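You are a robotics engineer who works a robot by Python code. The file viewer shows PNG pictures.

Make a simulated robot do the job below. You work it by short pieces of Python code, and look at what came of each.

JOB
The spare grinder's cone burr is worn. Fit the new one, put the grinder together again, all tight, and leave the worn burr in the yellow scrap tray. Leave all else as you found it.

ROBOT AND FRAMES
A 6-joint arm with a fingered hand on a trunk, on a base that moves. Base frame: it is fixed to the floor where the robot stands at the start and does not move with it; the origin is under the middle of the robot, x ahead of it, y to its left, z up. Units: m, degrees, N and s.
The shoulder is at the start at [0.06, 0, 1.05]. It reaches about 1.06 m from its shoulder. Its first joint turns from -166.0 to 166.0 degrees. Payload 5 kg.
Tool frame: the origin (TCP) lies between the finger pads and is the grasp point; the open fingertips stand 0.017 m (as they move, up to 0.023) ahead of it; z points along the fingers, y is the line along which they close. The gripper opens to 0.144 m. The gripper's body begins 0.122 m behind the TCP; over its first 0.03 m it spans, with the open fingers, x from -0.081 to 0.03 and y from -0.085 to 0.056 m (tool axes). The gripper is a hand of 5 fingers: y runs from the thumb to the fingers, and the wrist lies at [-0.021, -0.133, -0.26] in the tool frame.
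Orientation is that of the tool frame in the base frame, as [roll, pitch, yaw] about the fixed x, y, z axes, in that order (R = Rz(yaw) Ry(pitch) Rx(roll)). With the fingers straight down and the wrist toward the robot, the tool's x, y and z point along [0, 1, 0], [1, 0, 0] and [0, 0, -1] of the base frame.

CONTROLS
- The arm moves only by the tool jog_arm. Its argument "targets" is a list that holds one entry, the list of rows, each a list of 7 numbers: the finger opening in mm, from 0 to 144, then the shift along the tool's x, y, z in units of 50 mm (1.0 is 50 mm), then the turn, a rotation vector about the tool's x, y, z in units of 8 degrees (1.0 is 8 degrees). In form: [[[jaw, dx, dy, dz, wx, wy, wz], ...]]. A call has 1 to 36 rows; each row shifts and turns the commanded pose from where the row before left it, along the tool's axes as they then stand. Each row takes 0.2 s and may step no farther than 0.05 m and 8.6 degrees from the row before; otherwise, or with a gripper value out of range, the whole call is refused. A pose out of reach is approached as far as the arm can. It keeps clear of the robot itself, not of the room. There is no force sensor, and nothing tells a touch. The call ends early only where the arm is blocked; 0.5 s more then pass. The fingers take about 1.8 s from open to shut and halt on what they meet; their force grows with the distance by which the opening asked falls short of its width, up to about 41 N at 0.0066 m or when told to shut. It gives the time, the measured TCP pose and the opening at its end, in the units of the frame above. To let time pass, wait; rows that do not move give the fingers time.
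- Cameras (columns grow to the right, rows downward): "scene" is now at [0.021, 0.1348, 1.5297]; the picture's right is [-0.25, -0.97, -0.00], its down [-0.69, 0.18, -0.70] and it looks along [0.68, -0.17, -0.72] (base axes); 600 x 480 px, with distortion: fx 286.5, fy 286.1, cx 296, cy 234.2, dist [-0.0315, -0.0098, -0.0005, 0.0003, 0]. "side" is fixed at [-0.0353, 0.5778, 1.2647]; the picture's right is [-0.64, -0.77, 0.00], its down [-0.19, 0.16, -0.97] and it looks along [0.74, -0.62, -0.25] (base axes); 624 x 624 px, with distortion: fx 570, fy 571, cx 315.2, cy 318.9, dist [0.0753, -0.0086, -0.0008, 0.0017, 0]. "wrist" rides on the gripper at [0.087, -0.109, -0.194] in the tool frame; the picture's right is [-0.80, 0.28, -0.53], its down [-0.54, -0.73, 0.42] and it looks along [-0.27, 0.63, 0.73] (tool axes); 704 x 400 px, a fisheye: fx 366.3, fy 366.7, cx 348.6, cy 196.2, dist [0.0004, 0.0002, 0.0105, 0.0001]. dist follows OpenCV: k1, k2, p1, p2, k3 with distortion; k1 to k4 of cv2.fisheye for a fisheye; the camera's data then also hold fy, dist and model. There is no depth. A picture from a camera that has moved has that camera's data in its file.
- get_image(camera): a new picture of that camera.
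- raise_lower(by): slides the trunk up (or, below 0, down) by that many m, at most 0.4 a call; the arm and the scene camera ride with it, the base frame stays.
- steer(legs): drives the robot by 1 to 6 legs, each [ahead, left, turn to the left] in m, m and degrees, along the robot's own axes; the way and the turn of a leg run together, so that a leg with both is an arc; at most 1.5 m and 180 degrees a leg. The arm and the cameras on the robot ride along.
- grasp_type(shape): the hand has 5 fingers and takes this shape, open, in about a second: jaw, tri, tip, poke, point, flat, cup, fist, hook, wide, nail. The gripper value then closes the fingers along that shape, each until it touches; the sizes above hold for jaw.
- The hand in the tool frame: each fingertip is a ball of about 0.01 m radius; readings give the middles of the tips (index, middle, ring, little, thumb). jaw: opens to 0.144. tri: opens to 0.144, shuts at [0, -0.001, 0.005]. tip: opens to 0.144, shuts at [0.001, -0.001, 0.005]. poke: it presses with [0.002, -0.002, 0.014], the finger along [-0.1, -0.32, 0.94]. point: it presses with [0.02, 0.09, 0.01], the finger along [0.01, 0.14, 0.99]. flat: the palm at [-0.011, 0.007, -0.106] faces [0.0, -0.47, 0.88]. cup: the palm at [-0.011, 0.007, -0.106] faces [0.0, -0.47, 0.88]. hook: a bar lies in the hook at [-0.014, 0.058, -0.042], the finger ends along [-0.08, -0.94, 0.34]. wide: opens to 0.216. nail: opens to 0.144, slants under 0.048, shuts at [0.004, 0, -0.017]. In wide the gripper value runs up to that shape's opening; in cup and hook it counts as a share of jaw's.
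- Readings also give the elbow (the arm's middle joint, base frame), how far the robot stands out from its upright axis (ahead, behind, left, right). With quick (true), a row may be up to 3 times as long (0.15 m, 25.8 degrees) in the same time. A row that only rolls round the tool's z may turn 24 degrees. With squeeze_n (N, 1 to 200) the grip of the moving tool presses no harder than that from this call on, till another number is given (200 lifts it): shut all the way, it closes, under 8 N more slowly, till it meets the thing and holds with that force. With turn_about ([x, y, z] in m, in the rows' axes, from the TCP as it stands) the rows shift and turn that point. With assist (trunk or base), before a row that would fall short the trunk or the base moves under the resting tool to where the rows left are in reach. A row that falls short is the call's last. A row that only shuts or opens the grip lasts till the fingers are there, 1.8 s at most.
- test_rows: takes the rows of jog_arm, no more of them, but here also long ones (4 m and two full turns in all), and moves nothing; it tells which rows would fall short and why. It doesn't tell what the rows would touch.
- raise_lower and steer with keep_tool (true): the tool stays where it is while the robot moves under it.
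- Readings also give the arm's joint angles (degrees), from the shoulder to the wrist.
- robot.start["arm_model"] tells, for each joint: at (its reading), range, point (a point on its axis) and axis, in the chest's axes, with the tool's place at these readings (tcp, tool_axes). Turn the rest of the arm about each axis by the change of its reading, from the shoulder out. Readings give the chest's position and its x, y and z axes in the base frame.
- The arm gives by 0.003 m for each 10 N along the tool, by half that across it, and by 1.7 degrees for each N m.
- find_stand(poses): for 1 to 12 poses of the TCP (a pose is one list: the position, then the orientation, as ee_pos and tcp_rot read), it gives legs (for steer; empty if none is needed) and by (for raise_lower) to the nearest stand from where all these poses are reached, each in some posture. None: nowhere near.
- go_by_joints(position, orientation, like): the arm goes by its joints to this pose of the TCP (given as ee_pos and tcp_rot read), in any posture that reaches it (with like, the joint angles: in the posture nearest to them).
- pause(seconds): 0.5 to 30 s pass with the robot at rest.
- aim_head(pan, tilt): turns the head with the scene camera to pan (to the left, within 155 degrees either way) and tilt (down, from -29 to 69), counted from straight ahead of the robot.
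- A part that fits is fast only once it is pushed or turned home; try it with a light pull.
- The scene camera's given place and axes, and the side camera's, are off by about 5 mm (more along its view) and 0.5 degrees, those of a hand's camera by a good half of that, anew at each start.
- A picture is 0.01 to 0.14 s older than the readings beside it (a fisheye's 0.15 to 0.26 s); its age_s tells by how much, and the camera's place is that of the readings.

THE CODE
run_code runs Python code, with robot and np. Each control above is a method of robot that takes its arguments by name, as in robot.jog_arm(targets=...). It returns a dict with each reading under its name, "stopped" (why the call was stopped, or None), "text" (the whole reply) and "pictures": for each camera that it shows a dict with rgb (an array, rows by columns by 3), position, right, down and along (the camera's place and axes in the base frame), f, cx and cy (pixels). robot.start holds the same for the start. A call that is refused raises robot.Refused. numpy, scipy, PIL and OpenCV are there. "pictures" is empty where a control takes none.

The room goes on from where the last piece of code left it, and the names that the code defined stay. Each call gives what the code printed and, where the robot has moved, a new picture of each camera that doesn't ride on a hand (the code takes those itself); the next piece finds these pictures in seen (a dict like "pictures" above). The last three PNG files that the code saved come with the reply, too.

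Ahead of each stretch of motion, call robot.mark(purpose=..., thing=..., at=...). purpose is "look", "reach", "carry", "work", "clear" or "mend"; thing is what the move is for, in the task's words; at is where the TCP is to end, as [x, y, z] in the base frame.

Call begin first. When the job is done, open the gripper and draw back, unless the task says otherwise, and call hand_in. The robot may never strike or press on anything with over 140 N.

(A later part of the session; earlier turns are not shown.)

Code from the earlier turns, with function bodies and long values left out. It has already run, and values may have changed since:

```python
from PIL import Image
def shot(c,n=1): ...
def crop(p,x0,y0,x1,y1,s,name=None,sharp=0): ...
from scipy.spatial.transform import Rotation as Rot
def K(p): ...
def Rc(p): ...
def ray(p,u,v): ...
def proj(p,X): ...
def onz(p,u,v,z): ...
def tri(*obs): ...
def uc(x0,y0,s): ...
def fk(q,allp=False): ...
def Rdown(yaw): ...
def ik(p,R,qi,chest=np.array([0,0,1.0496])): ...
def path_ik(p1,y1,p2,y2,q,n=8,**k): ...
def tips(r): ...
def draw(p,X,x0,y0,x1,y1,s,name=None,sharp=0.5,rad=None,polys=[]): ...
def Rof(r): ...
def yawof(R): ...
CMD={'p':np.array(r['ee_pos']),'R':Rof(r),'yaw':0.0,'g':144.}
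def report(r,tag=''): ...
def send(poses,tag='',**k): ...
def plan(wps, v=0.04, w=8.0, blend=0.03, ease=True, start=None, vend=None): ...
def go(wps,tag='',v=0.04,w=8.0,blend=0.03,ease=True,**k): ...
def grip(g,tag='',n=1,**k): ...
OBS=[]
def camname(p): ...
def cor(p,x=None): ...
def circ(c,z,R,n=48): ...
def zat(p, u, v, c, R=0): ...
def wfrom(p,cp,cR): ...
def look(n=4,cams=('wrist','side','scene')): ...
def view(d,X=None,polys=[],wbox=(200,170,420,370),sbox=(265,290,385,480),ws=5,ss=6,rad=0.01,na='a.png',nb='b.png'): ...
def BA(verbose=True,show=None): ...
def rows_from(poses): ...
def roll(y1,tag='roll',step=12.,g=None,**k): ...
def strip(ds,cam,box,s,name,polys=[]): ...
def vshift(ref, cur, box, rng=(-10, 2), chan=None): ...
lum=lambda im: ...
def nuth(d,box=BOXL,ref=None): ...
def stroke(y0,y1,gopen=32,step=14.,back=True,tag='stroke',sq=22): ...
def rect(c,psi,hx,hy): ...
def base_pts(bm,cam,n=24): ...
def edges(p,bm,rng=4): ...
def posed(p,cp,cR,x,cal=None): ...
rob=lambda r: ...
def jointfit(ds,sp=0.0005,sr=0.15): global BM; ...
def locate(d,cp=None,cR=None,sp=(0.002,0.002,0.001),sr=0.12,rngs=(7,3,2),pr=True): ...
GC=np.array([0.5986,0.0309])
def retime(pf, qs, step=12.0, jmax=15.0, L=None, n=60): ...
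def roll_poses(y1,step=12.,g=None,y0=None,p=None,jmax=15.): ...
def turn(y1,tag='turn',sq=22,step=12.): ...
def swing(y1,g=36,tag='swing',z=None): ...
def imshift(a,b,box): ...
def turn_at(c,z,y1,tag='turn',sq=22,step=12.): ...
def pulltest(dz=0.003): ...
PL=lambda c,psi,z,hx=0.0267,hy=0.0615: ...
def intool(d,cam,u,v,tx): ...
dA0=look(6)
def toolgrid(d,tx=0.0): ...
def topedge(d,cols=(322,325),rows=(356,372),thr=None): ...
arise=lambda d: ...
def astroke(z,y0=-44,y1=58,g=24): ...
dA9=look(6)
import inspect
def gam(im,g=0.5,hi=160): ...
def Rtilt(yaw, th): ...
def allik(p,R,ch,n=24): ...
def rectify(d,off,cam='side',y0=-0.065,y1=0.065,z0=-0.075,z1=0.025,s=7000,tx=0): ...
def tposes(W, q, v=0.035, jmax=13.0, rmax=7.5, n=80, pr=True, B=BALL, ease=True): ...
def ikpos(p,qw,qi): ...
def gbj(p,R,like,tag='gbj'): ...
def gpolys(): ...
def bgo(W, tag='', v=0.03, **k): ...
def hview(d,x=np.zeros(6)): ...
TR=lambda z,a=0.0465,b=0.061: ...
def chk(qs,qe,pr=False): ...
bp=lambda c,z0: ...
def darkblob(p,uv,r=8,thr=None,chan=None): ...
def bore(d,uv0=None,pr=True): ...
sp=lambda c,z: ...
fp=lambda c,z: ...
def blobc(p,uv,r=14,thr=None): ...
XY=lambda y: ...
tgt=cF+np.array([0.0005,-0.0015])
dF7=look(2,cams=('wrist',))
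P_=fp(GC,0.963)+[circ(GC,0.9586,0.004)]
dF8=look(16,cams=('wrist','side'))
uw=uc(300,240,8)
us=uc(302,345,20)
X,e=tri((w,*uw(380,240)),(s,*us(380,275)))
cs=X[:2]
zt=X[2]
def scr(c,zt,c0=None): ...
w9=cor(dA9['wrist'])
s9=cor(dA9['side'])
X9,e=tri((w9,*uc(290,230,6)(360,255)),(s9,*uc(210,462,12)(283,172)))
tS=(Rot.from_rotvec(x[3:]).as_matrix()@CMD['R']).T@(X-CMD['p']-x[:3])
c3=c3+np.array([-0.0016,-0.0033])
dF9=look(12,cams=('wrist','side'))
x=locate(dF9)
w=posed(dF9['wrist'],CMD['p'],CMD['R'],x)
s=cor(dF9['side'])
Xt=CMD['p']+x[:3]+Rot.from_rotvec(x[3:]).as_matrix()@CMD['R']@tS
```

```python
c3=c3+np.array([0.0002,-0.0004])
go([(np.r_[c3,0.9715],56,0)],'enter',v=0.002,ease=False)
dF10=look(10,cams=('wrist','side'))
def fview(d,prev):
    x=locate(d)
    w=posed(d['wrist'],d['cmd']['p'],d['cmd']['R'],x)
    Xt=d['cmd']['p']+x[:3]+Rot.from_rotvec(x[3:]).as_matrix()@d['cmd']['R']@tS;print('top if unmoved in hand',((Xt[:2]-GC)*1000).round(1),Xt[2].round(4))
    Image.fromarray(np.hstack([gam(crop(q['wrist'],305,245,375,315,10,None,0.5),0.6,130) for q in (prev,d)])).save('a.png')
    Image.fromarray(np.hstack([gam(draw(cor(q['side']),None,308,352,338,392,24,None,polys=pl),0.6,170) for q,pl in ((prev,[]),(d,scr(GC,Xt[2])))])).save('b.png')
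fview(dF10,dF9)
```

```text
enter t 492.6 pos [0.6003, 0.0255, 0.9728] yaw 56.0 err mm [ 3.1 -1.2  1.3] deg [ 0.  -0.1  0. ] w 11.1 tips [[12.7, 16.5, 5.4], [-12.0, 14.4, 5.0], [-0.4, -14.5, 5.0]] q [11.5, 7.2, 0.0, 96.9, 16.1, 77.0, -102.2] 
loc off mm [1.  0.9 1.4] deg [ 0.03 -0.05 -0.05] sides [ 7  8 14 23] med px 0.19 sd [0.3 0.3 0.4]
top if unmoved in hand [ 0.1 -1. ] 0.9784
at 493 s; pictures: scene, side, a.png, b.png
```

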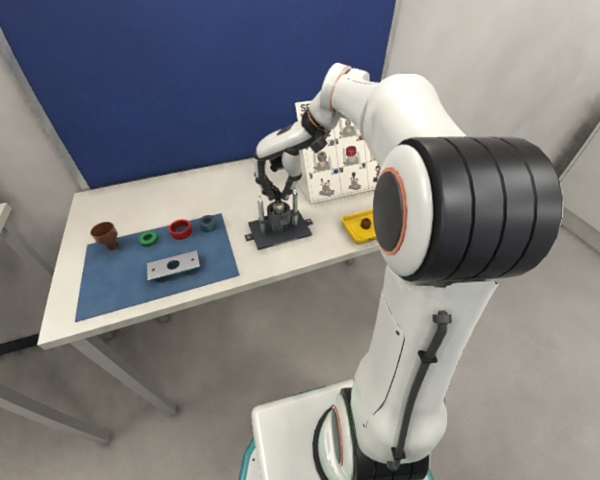

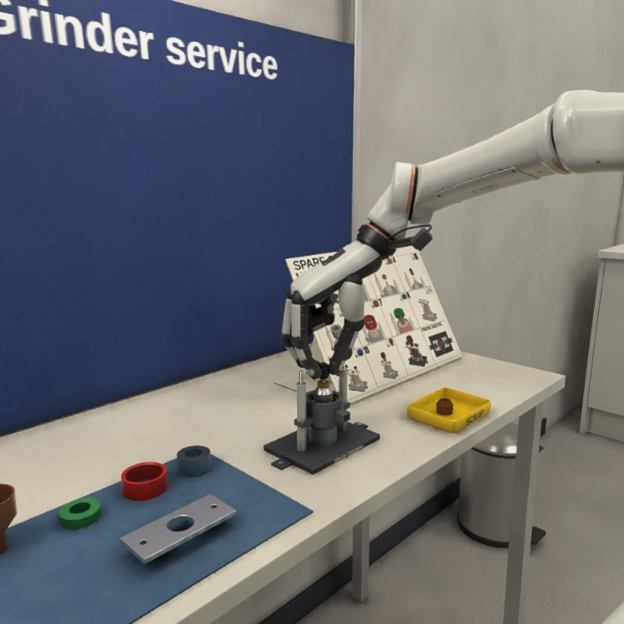

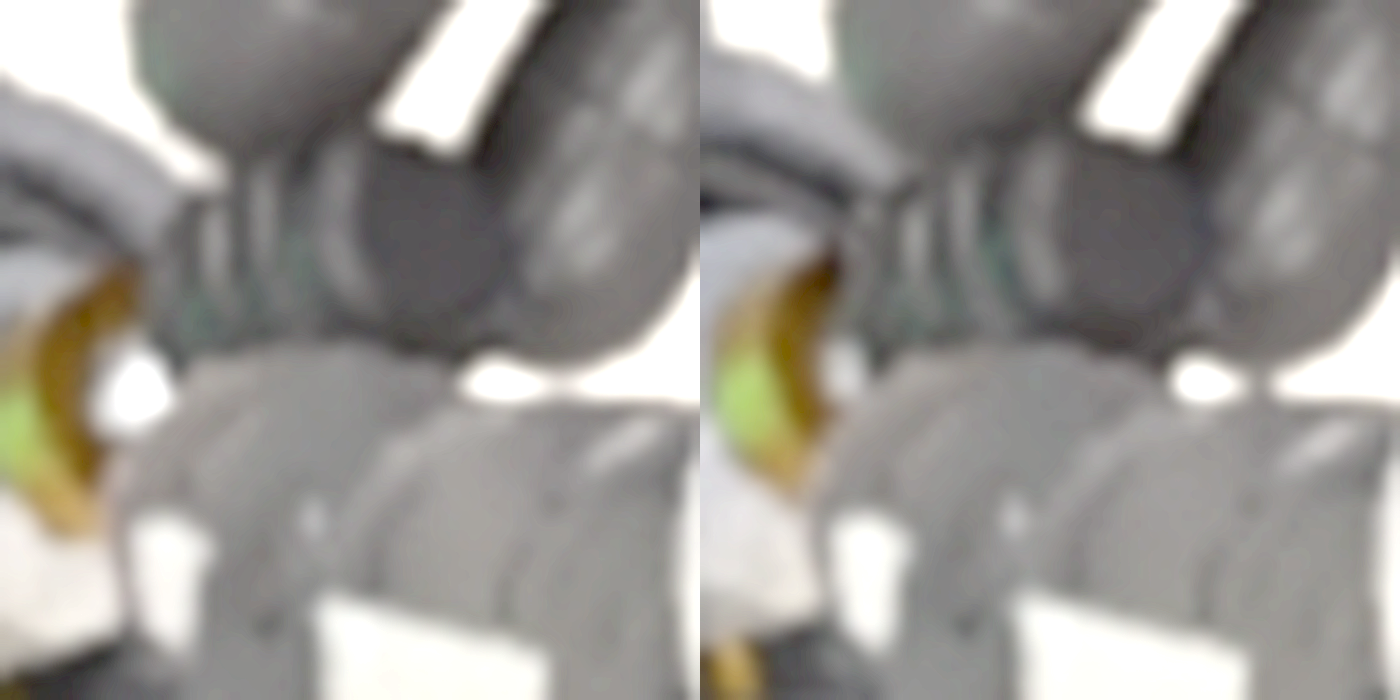

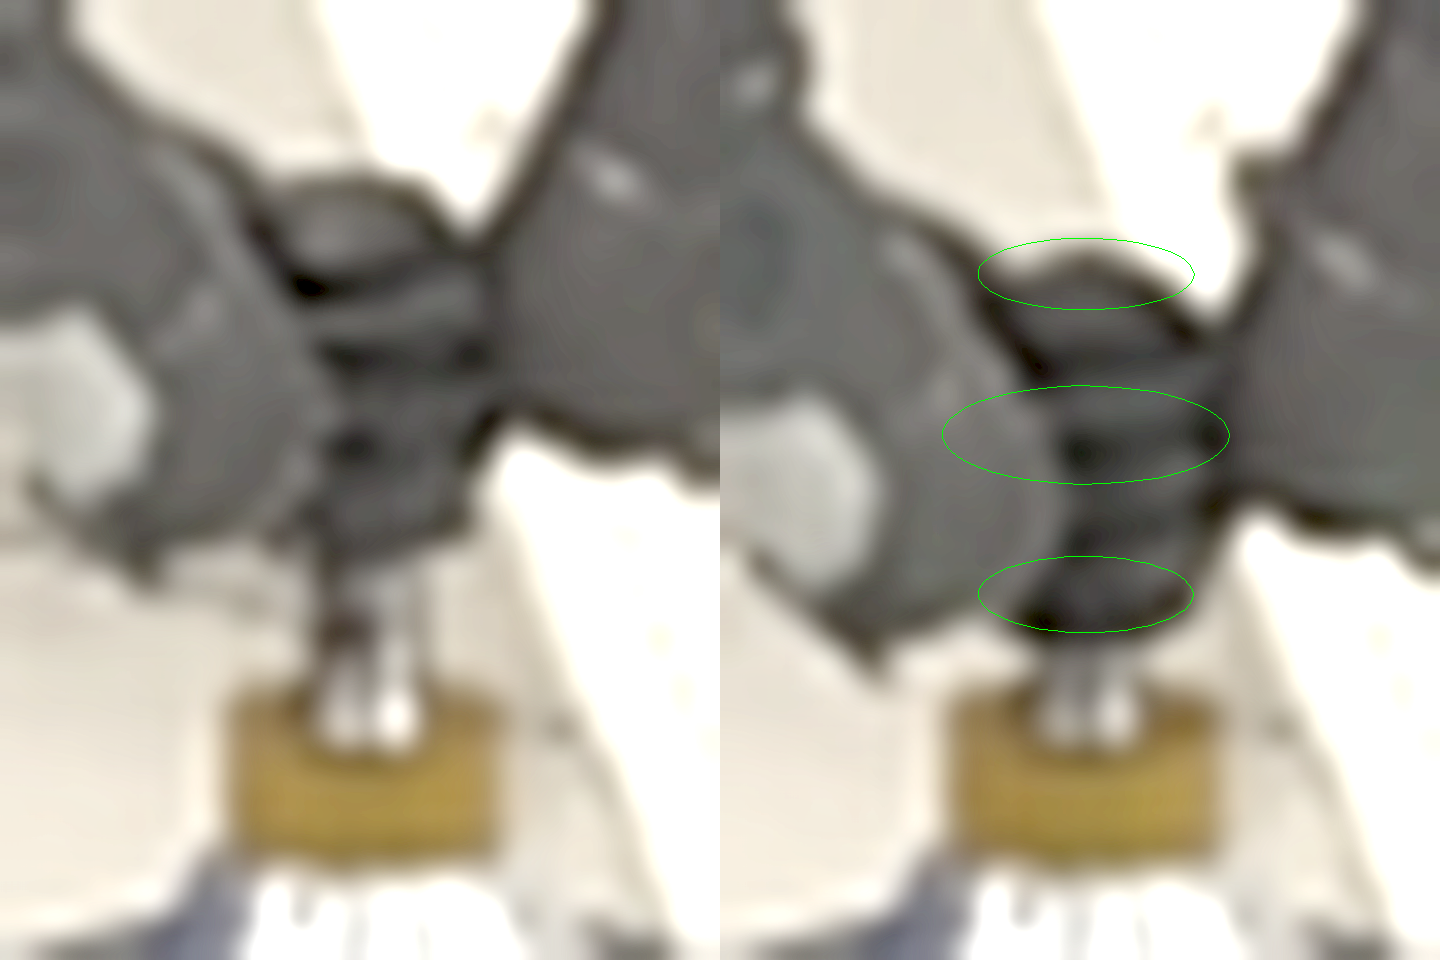

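```python
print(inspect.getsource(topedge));print('rise now',arise(dF10))
go([(np.r_[c3+[0.0002,0.0002],0.9665],56,0)],'to thread',v=0.002,ease=False)
dF11=look(8,cams=('wrist','side'))
fview(dF11,dF10);print('rise',arise(dF11))
print([(round(o['r']['time_s']),int(o['cmd']['yaw']),int(o['cmd']['g']),round(arise(o),1)) for o in OBS if 250<o['r']['time_s']<352 and 'side' in o])
```

```text
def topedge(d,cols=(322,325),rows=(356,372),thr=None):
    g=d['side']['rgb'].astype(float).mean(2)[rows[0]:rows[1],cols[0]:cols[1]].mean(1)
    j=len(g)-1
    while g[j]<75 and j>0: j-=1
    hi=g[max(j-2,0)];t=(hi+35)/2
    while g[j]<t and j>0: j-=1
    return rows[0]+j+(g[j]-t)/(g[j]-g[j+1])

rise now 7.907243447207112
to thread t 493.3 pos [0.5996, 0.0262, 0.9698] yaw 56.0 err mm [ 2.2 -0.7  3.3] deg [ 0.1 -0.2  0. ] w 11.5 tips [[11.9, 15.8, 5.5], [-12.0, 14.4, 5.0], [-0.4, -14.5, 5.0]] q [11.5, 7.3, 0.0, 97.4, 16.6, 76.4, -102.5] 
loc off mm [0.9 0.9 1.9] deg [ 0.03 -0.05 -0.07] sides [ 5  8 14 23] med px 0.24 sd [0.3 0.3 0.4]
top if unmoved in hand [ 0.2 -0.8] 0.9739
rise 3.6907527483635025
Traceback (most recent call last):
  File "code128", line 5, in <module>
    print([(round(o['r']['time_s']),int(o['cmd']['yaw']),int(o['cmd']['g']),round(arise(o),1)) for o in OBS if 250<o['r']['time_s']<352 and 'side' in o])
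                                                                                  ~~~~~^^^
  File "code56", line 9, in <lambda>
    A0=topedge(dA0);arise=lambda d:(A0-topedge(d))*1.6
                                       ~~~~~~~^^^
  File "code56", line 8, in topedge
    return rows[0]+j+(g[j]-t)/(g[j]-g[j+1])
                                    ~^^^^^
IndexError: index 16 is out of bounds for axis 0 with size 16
at 493 s; pictures: scene, side, a.png, b.png
```

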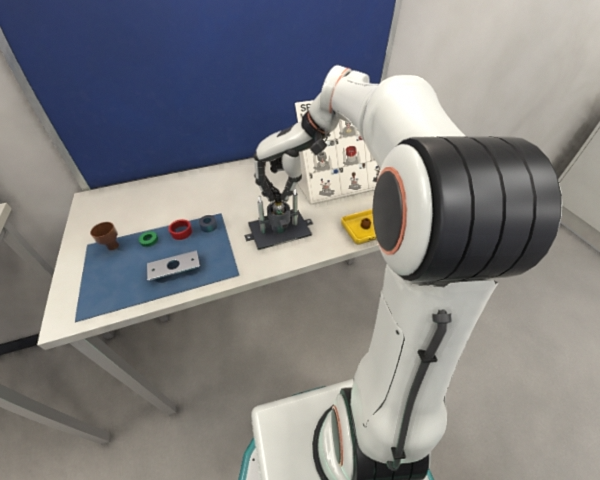

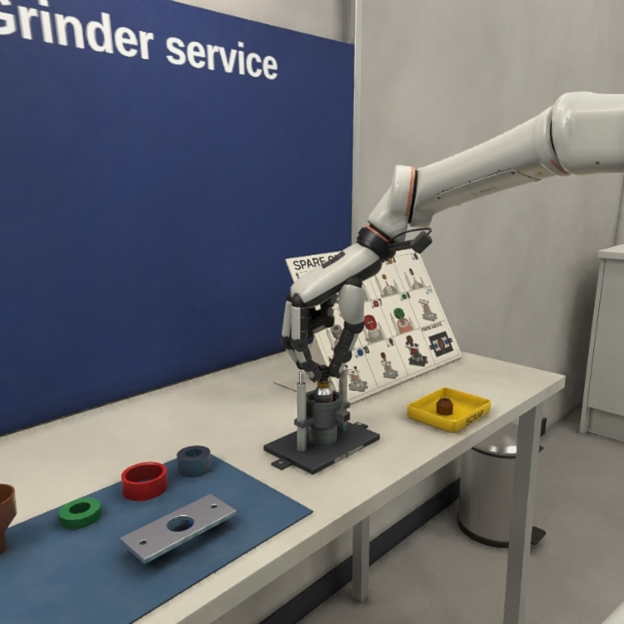

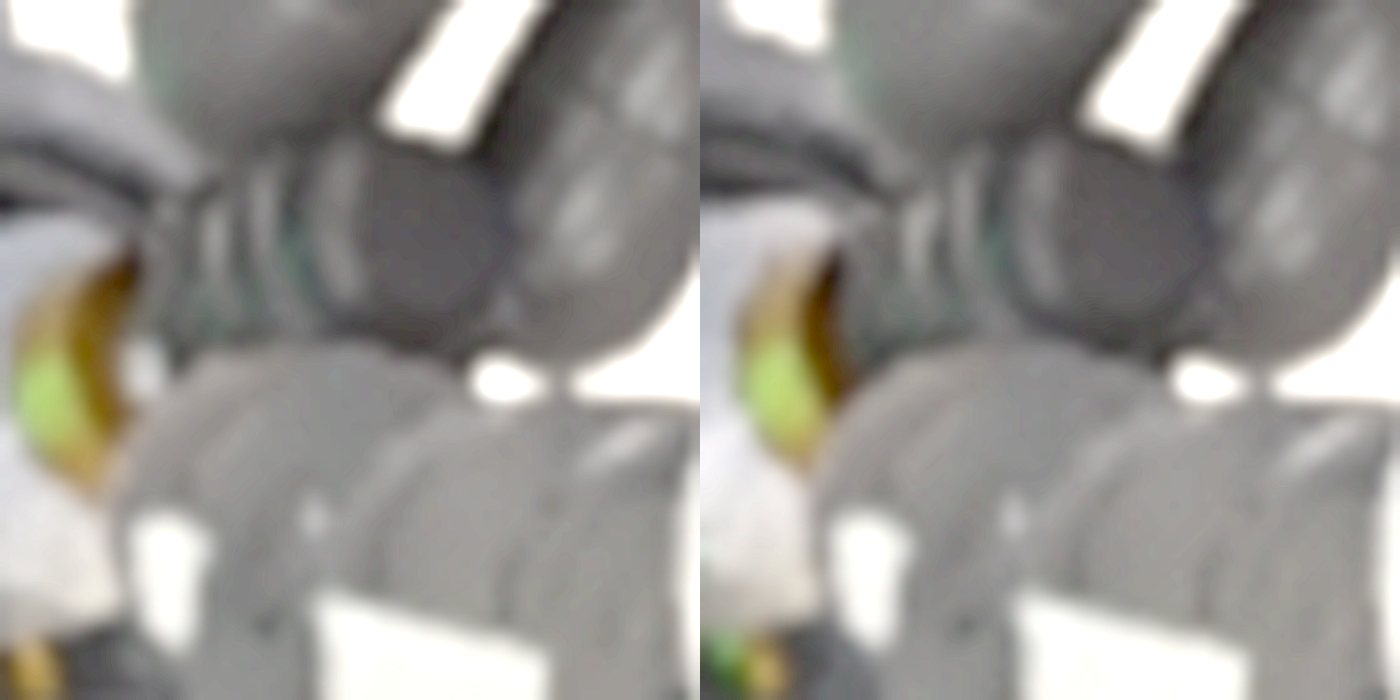

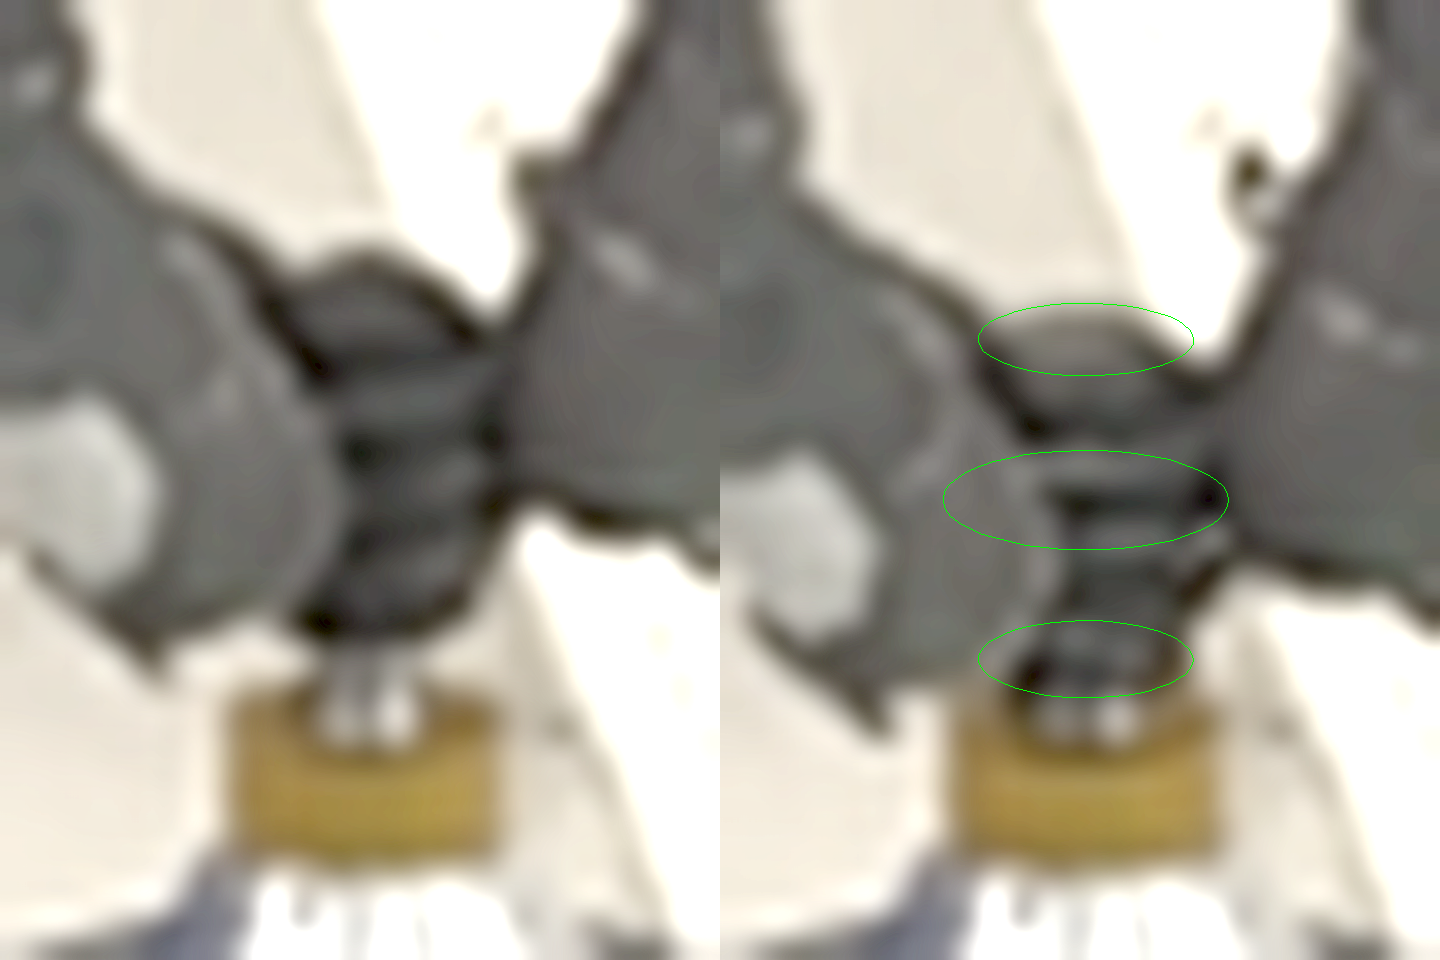

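```python
robot.mark(purpose='work',thing='black feed screw (screw on)',at=[*GC,0.9665])
ax0=CMD['p'][:2]+(CMD['R']@tS)[:2];ax1=np.array([0.5986,0.0305]);print(ax0)
rp=roll_poses(-44,12,0);poses=[]
for p,R,g in rp:
    y=yawof(R);t=(56-y)/100
    poses.append((np.r_[ax0*(1-t)+ax1*t-(R@tS)[:2]*(1-0.4*t),0.9665-0.0005*t],R,0))
send(poses,'stroke 1',squeeze_n=20);CMD['yaw']=-44
dF12=look(4,cams=('wrist','side'))
x=locate(dF12)
strip([dF11,dF12],'side',(297,345,349,400),13,'b.png')
strip([dF11,dF12],'wrist',(290,230,390,330),7,'a.png')
```

```text
[0.5978 0.0292]
stroke 1 t 496.2 pos [0.5981, 0.0289, 0.968] yaw -44.3 err mm [ 0.8 -2.1  2. ] deg [-0.2 -0.2 -0.3] w 9.9 tips [[12.9, 15.2, 5.1], [-13.0, 12.5, 3.9], [-0.6, -15.4, 3.8]] q [-14.1, -0.9, 0.0, 107.0, -56.0, 68.4, 55.4] 
loc off mm [-0.2 -1.6 -0.7] deg [-0.03 -0.01  0.  ] sides [ 1 24 17 17] med px 0.10 sd [0.3 0.3 0.4]
at 496 s; pictures: scene, side, b.png, a.png
```

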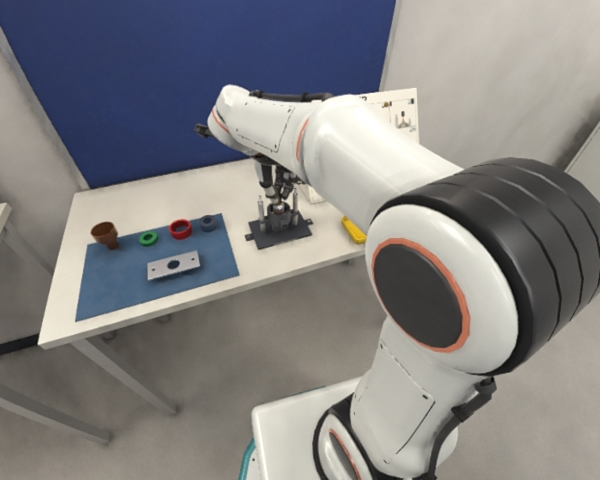

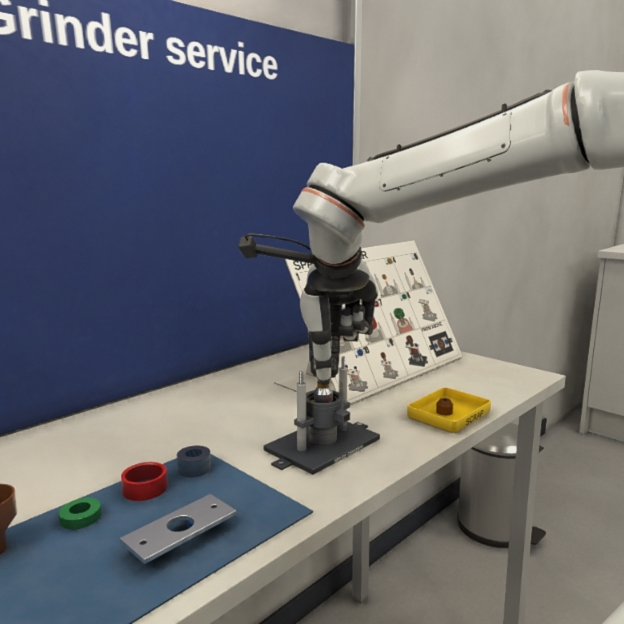

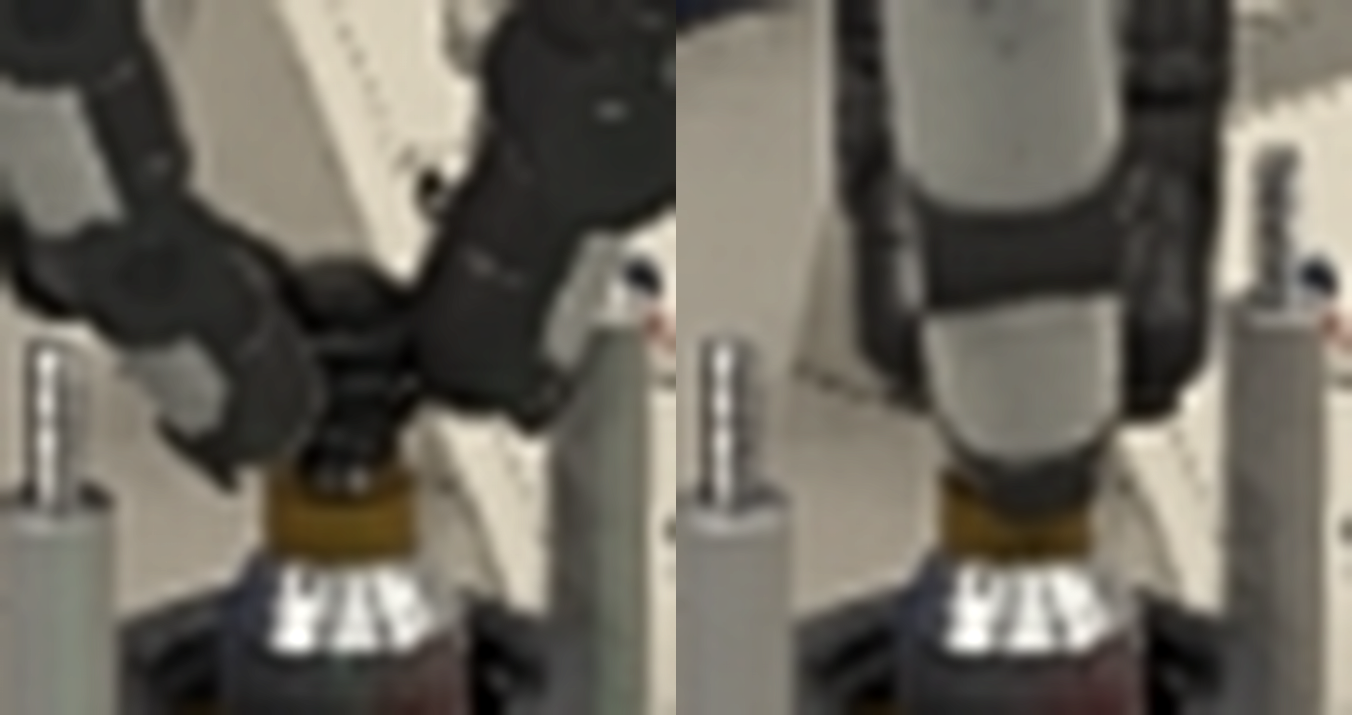

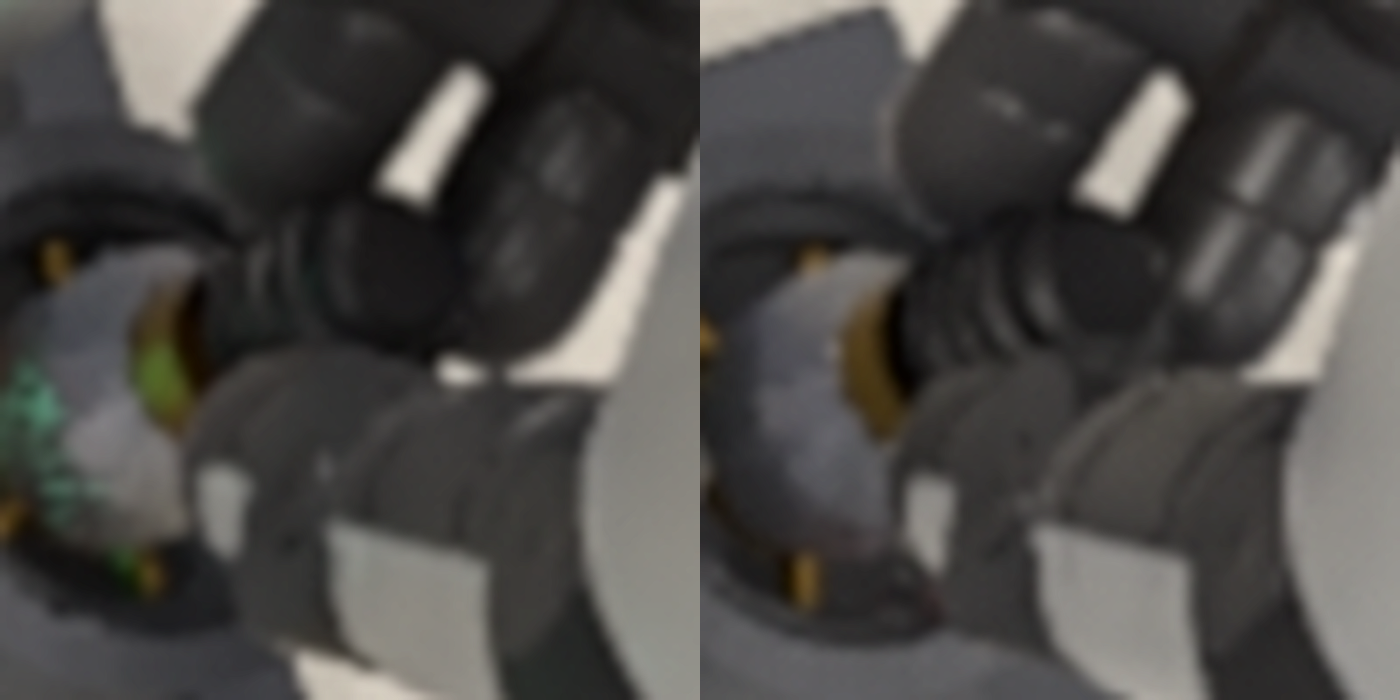

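```python
CA=lambda y:np.array([0.5980,0.0298])+(np.array([0.5988,0.0318])-np.array([0.5980,0.0298]))*(58-y)/102
def aback(z,g=24):
    poses=[(CMD['p'].copy(),CMD['R'].copy(),g)]
    poses+=[(np.r_[CA(yawof(R)),z],R,g) for p,R,_ in roll_poses(58,12,g)];CMD['yaw']=58
    return send(poses,'back')
def afwd(z,y1=-44,sq=22,dz=0.0008):
    poses=[(CMD['p'].copy(),CMD['R'].copy(),0)]
    poses+=[(np.r_[CA(yawof(R)),z-dz*(58-yawof(R))/102],R,0) for p,R,_ in roll_poses(y1,12,0)];CMD['yaw']=y1
    return send(poses,'screw',squeeze_n=sq)
FS=[]
def alook():
    d=look(6,cams=('wrist','side'));FS.append(d);print('   rise %.2f'%arise(d));return d
aback(0.970);alook();afwd(0.970);aback(0.9697);alook();afwd(0.9697);aback(0.9694);alook()
strip(FS,'side',(305,352,341,392),13,'b.png');strip(FS,'wrist',(305,240,385,320),6,'a.png')
```

```text
back t 500.9 pos [0.5997, 0.0286, 0.9724] yaw 57.9 err mm [ 1.7 -1.2  2.4] deg [-0.1  0.1 -0.1] w 24.5 tips [[13.3, 21.0, 6.3], [-12.5, 21.2, 5.0], [-0.2, -23.8, 3.0]] q [11.3, 7.9, 0.0, 96.2, 15.8, 78.3, -104.2] 
   rise 3.43
screw t 504.4 pos [0.6, 0.0306, 0.9718] yaw -44.2 err mm [ 1.2 -1.2  2.6] deg [ 0.1 -0.4 -0.2] w 10.7 tips [[13.1, 13.1, 5.1], [-13.5, 13.0, 4.9], [-1.0, -15.6, 3.5]] q [-14.1, -1.0, 0.0, 106.6, -55.7, 68.4, 54.9] 
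back t 508.2 pos [0.6001, 0.0288, 0.9718] yaw 58.1 err mm [ 2.1 -1.   2.1] deg [-0.2 -0.3  0.1] w 24.5 tips [[12.0, 21.8, 5.9], [-11.5, 21.6, 6.9], [0.0, -23.2, 4.4]] q [11.1, 7.6, 0.0, 96.6, 16.0, 77.7, -104.3] 
   rise 3.05
screw t 511.6 pos [0.601, 0.0319, 0.9691] yaw -44.1 err mm [2.2 0.1 0.2] deg [ 0.3 -0.4 -0.1] w 10.7 tips [[12.1, 13.5, 5.0], [-13.7, 13.5, 4.2], [-1.2, -15.8, 3.7]] q [-14.0, -1.0, 0.0, 106.7, -55.5, 68.1, 55.1] 
back t 515.4 pos [0.5993, 0.0297, 0.9692] yaw 58.2 err mm [ 1.3 -0.1 -0.2] deg [-0.2 -0.3  0.2] w 26.0 tips [[13.4, 23.4, 4.8], [-12.1, 22.2, 4.7], [-0.2, -23.3, 4.0]] q [11.1, 7.7, 0.0, 96.6, 16.0, 77.8, -104.3] 
   rise 2.84
at 515 s; pictures: scene, side, b.png, a.png
```

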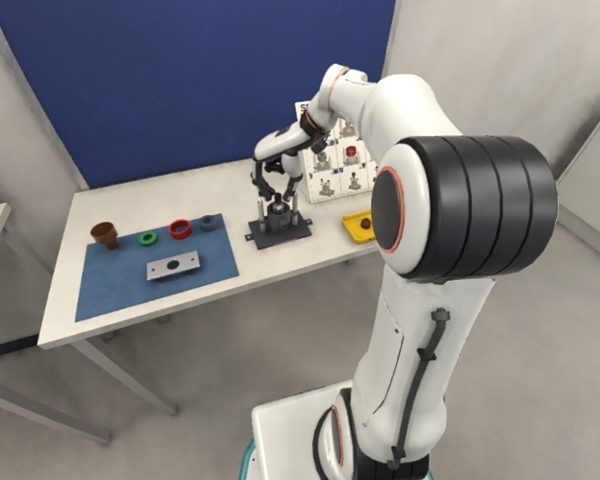

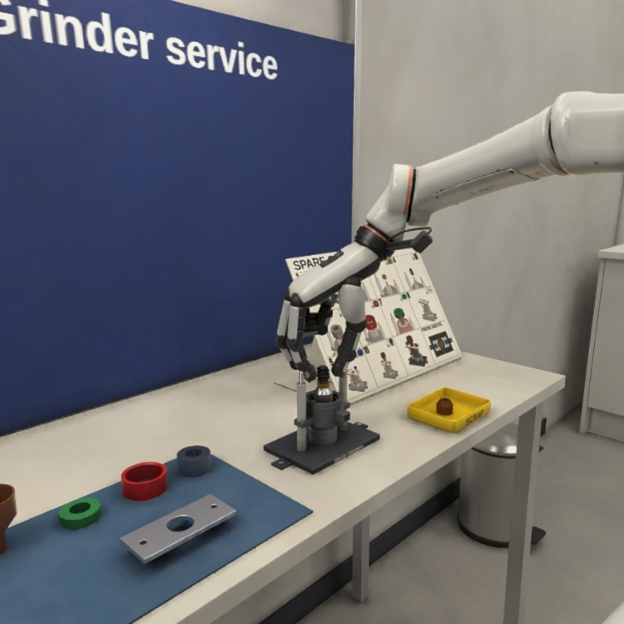

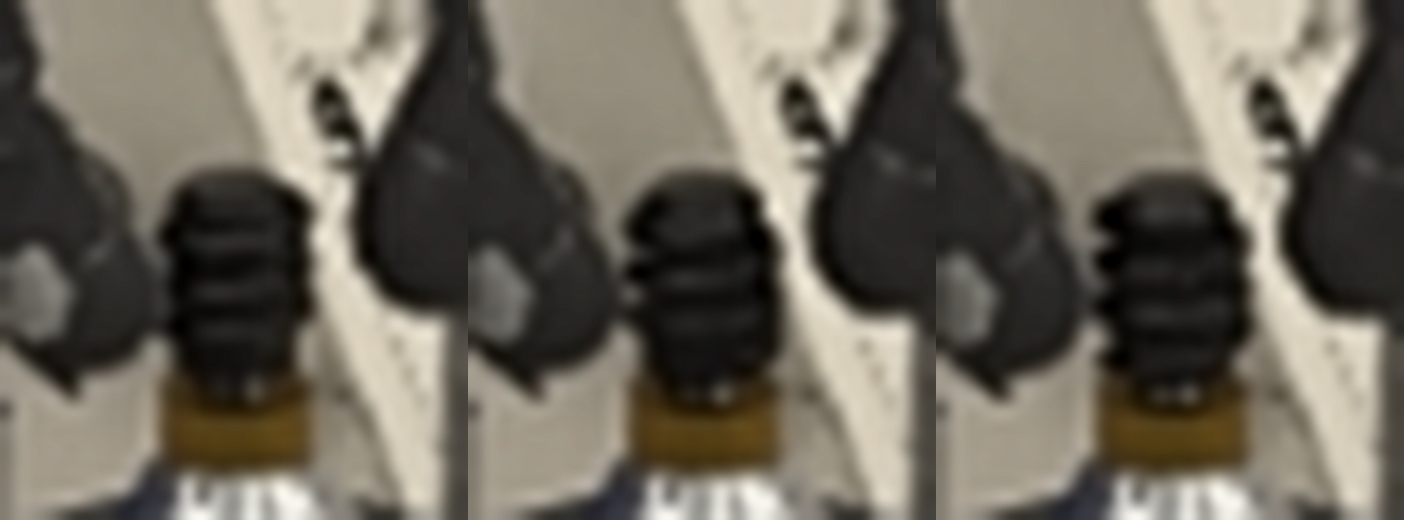

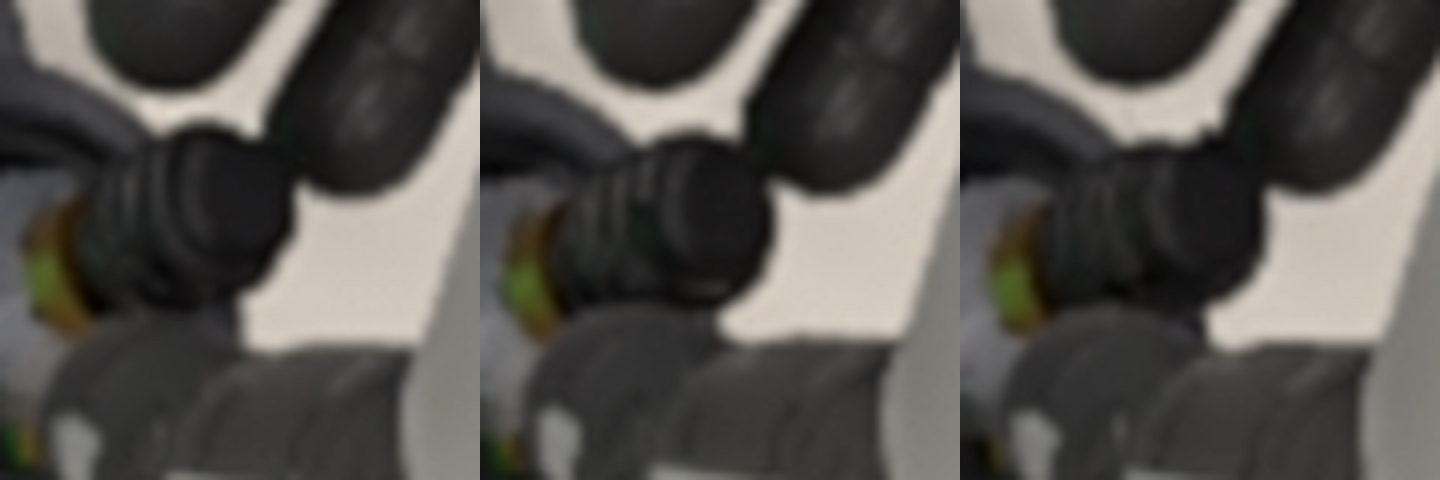

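```python
z=0.9694
for i in range(7):
    afwd(z);z-=0.0003;aback(z);alook()
strip(FS[-4:],'side',(305,352,341,392),10,'b.png');strip(FS[-4:],'wrist',(315,245,375,310),6,'a.png')
```

```text
screw t 518.9 pos [0.5996, 0.0317, 0.969] yaw -44.2 err mm [ 0.8 -0.1  0.4] deg [-0.1 -0.2 -0.2] w 10.9 tips [[13.2, 13.2, 4.7], [-13.7, 12.2, 5.1], [-0.1, -16.2, 2.6]] q [-14.1, -0.7, 0.0, 106.5, -55.9, 68.6, 55.1] 
back t 522.7 pos [0.6015, 0.0281, 0.9715] yaw 58.1 err mm [ 3.5 -1.7  2.4] deg [-0.2 -0.3  0.1] w 22.7 tips [[12.7, 20.8, 4.8], [-12.3, 22.1, 6.1], [-0.1, -23.1, 5.4]] q [11.2, 7.7, 0.0, 96.5, 15.9, 77.8, -104.2] 
   rise 2.43
screw t 526.2 pos [0.6003, 0.0305, 0.9685] yaw -44.2 err mm [ 1.5 -1.3  0.2] deg [ 0.1 -0.1 -0.2] w 9.0 tips [[11.7, 13.7, 5.0], [-12.3, 13.0, 6.0], [0.0, -17.0, 4.2]] q [-14.0, -0.6, 0.0, 106.4, -55.6, 68.7, 54.8] 
back t 530.1 pos [0.5995, 0.0289, 0.9705] yaw 57.9 err mm [ 1.5 -0.9  1.7] deg [-0.2 -0.3 -0.1] w 25.2 tips [[11.9, 22.3, 5.2], [-11.9, 21.7, 4.7], [0.1, -24.3, 3.8]] q [11.3, 7.6, 0.0, 96.8, 16.2, 77.7, -104.4] 
   rise 2.06
screw t 533.5 pos [0.6003, 0.0322, 0.9691] yaw -44.2 err mm [1.5 0.4 1.1] deg [-0.3 -0.3 -0.2] w 9.7 tips [[12.6, 11.7, 5.4], [-12.1, 15.0, 5.4], [-1.1, -17.2, 4.1]] q [-14.3, -0.6, 0.0, 106.4, -56.1, 68.8, 55.2] 
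back t 537.4 pos [0.5996, 0.0302, 0.9696] yaw 57.8 err mm [1.6 0.4 1.1] deg [-0.1 -0.3 -0.2] w 24.9 tips [[11.9, 22.0, 5.4], [-11.9, 22.5, 6.2], [-0.1, -24.3, 3.7]] q [11.1, 7.6, 0.0, 96.9, 16.1, 77.6, -104.1] 
   rise 1.84
screw t 540.9 pos [0.6003, 0.0318, 0.9684] yaw -44.2 err mm [1.5 0.  0.7] deg [ 0.1 -0.1 -0.2] w 11.3 tips [[11.9, 11.3, 5.2], [-12.3, 13.6, 5.3], [-0.3, -16.0, 3.3]] q [-14.2, -0.6, 0.0, 106.5, -55.8, 68.6, 55.1] 
back t 544.8 pos [0.6, 0.0278, 0.9689] yaw 58.1 err mm [ 2.  -2.   0.7] deg [ 0.  -0.4  0.1] w 26.1 tips [[12.1, 22.6, 4.9], [-12.2, 22.5, 4.6], [-0.2, -23.4, 3.9]] q [11.3, 7.7, 0.0, 96.9, 16.4, 77.7, -104.7] 
   rise 1.66
screw t 548.3 pos [0.6006, 0.0312, 0.9685] yaw -44.1 err mm [ 1.8 -0.6  1.1] deg [-0.3 -0.3 -0.1] w 11.2 tips [[13.2, 12.3, 5.4], [-12.9, 14.0, 6.5], [-0.3, -16.3, 2.9]] q [-14.3, -0.7, 0.0, 106.8, -56.1, 68.4, 55.4] 
back t 552.2 pos [0.5994, 0.0283, 0.9681] yaw 58.0 err mm [ 1.4 -1.5  0.2] deg [ 0.1 -0.3  0. ] w 22.3 tips [[12.1, 21.5, 4.9], [-12.5, 21.7, 5.9], [-0.3, -22.8, 4.3]] q [11.3, 7.6, 0.0, 97.1, 16.6, 77.5, -104.7] 
   rise 1.49
screw t 555.8 pos [0.6008, 0.0315, 0.9674] yaw -44.0 err mm [ 2.  -0.3  0.3] deg [ 0.  -0.1 -0. ] w 7.6 tips [[12.0, 13.9, 4.7], [-11.6, 14.4, 6.2], [0.3, -15.0, 4.3]] q [-14.1, -0.7, 0.0, 106.8, -55.7, 68.2, 55.2] 
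back t 559.6 pos [0.5997, 0.0298, 0.9664] yaw 58.3 err mm [ 1.7  0.  -1.2] deg [-0.1 -0.4  0.3] w 23.8 tips [[12.2, 21.7, 6.5], [-12.2, 21.8, 5.3], [0.5, -24.0, 4.9]] q [11.1, 7.7, 0.0, 97.1, 16.4, 77.4, -104.6] 
   rise 0.94
screw t 563.1 pos [0.6013, 0.0329, 0.9662] yaw -44.5 err mm [ 2.5  1.1 -0.6] deg [ 0.  -0.1 -0.5] w 7.3 tips [[11.9, 11.9, 6.4], [-13.8, 14.4, 6.3], [0.2, -16.2, 4.3]] q [-14.2, -0.4, 0.0, 106.5, -56.0, 68.6, 55.6] 
back t 566.9 pos [0.5991, 0.0284, 0.9679] yaw 58.3 err mm [ 1.1 -1.4  0.6] deg [-0.1 -0.4  0.3] w 22.7 tips [[11.4, 22.3, 5.7], [-13.2, 21.7, 6.3], [-0.1, -24.1, 4.8]] q [11.2, 7.6, 0.0, 97.2, 16.5, 77.3, -104.7] 
   rise 0.34
at 567 s; pictures: scene, side, b.png, a.png
```

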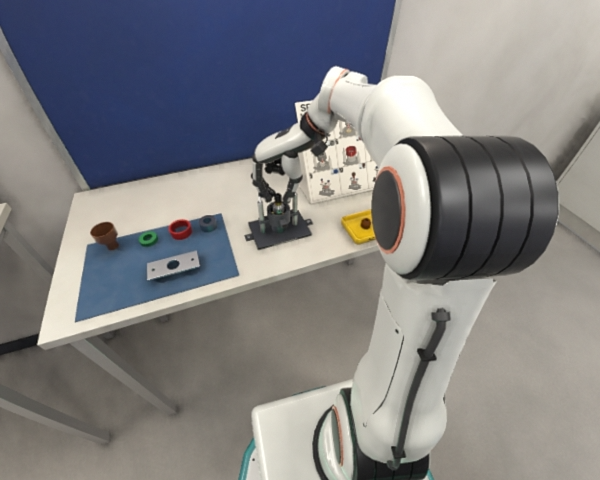

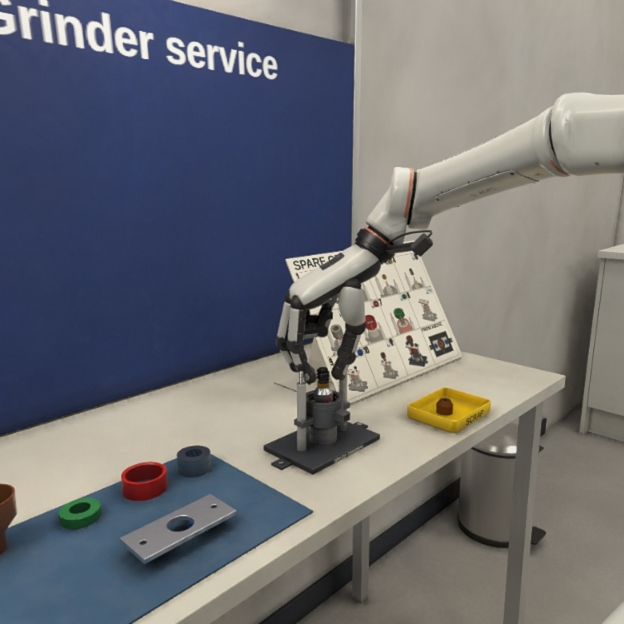

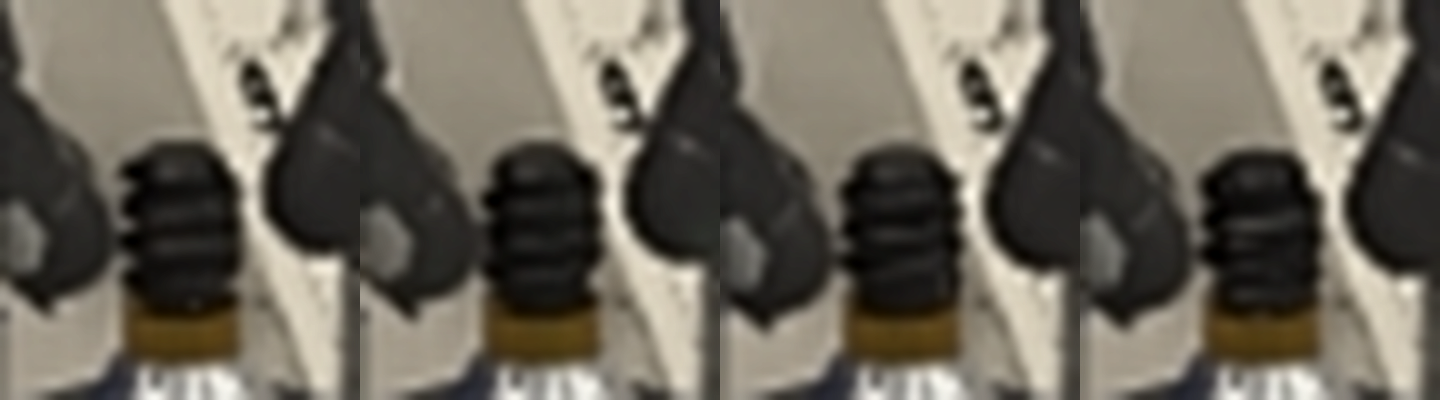

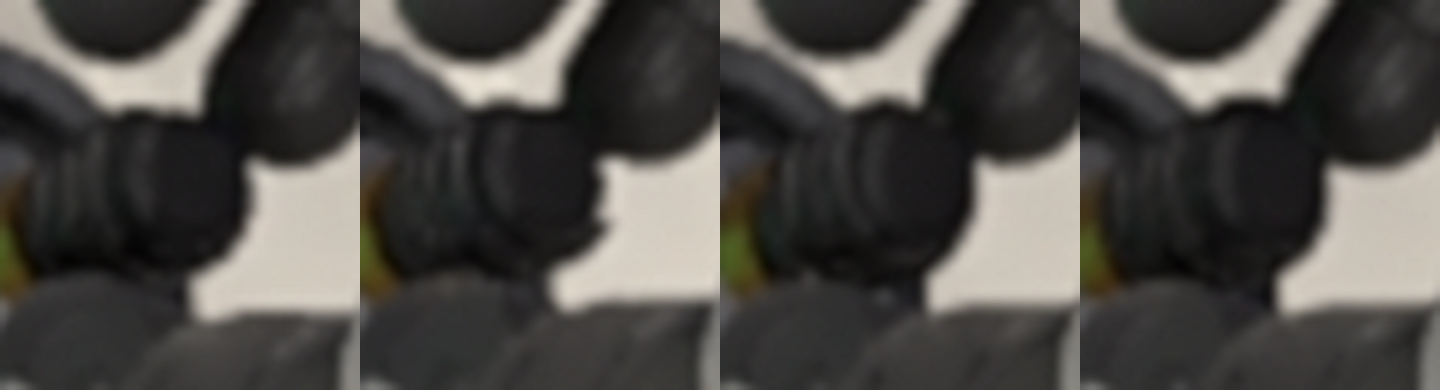

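```python
afwd(z,sq=32,dz=0.0005);aback(z);alook()
strip([dA0]+FS[-2:],'side',(308,356,338,390),16,'b.png')
Image.fromarray(np.hstack([gam(crop(q['wrist'],315,245,375,310,10,None,0.5),0.6,130) for q in FS[-2:]])).save('a.png')
```

```text
screw t 570.3 pos [0.6014, 0.0308, 0.9648] yaw -44.1 err mm [ 2.6 -1.  -2. ] deg [-0.2 -0.5 -0.1] w 6.9 tips [[11.9, 11.9, 4.7], [-11.8, 14.8, 5.6], [0.2, -16.4, 3.2]] q [-14.3, -0.7, 0.0, 107.2, -56.2, 67.8, 56.1] 
back t 574.2 pos [0.6009, 0.0287, 0.9679] yaw 57.9 err mm [ 2.9 -1.1  0.6] deg [-0.  -0.2 -0.1] w 25.7 tips [[12.5, 22.2, 5.7], [-12.5, 21.6, 4.9], [-0.3, -23.9, 4.4]] q [11.2, 7.7, 0.0, 97.1, 16.5, 77.3, -104.4] 
   rise 0.10
at 574 s; pictures: scene, side, b.png, a.png
```

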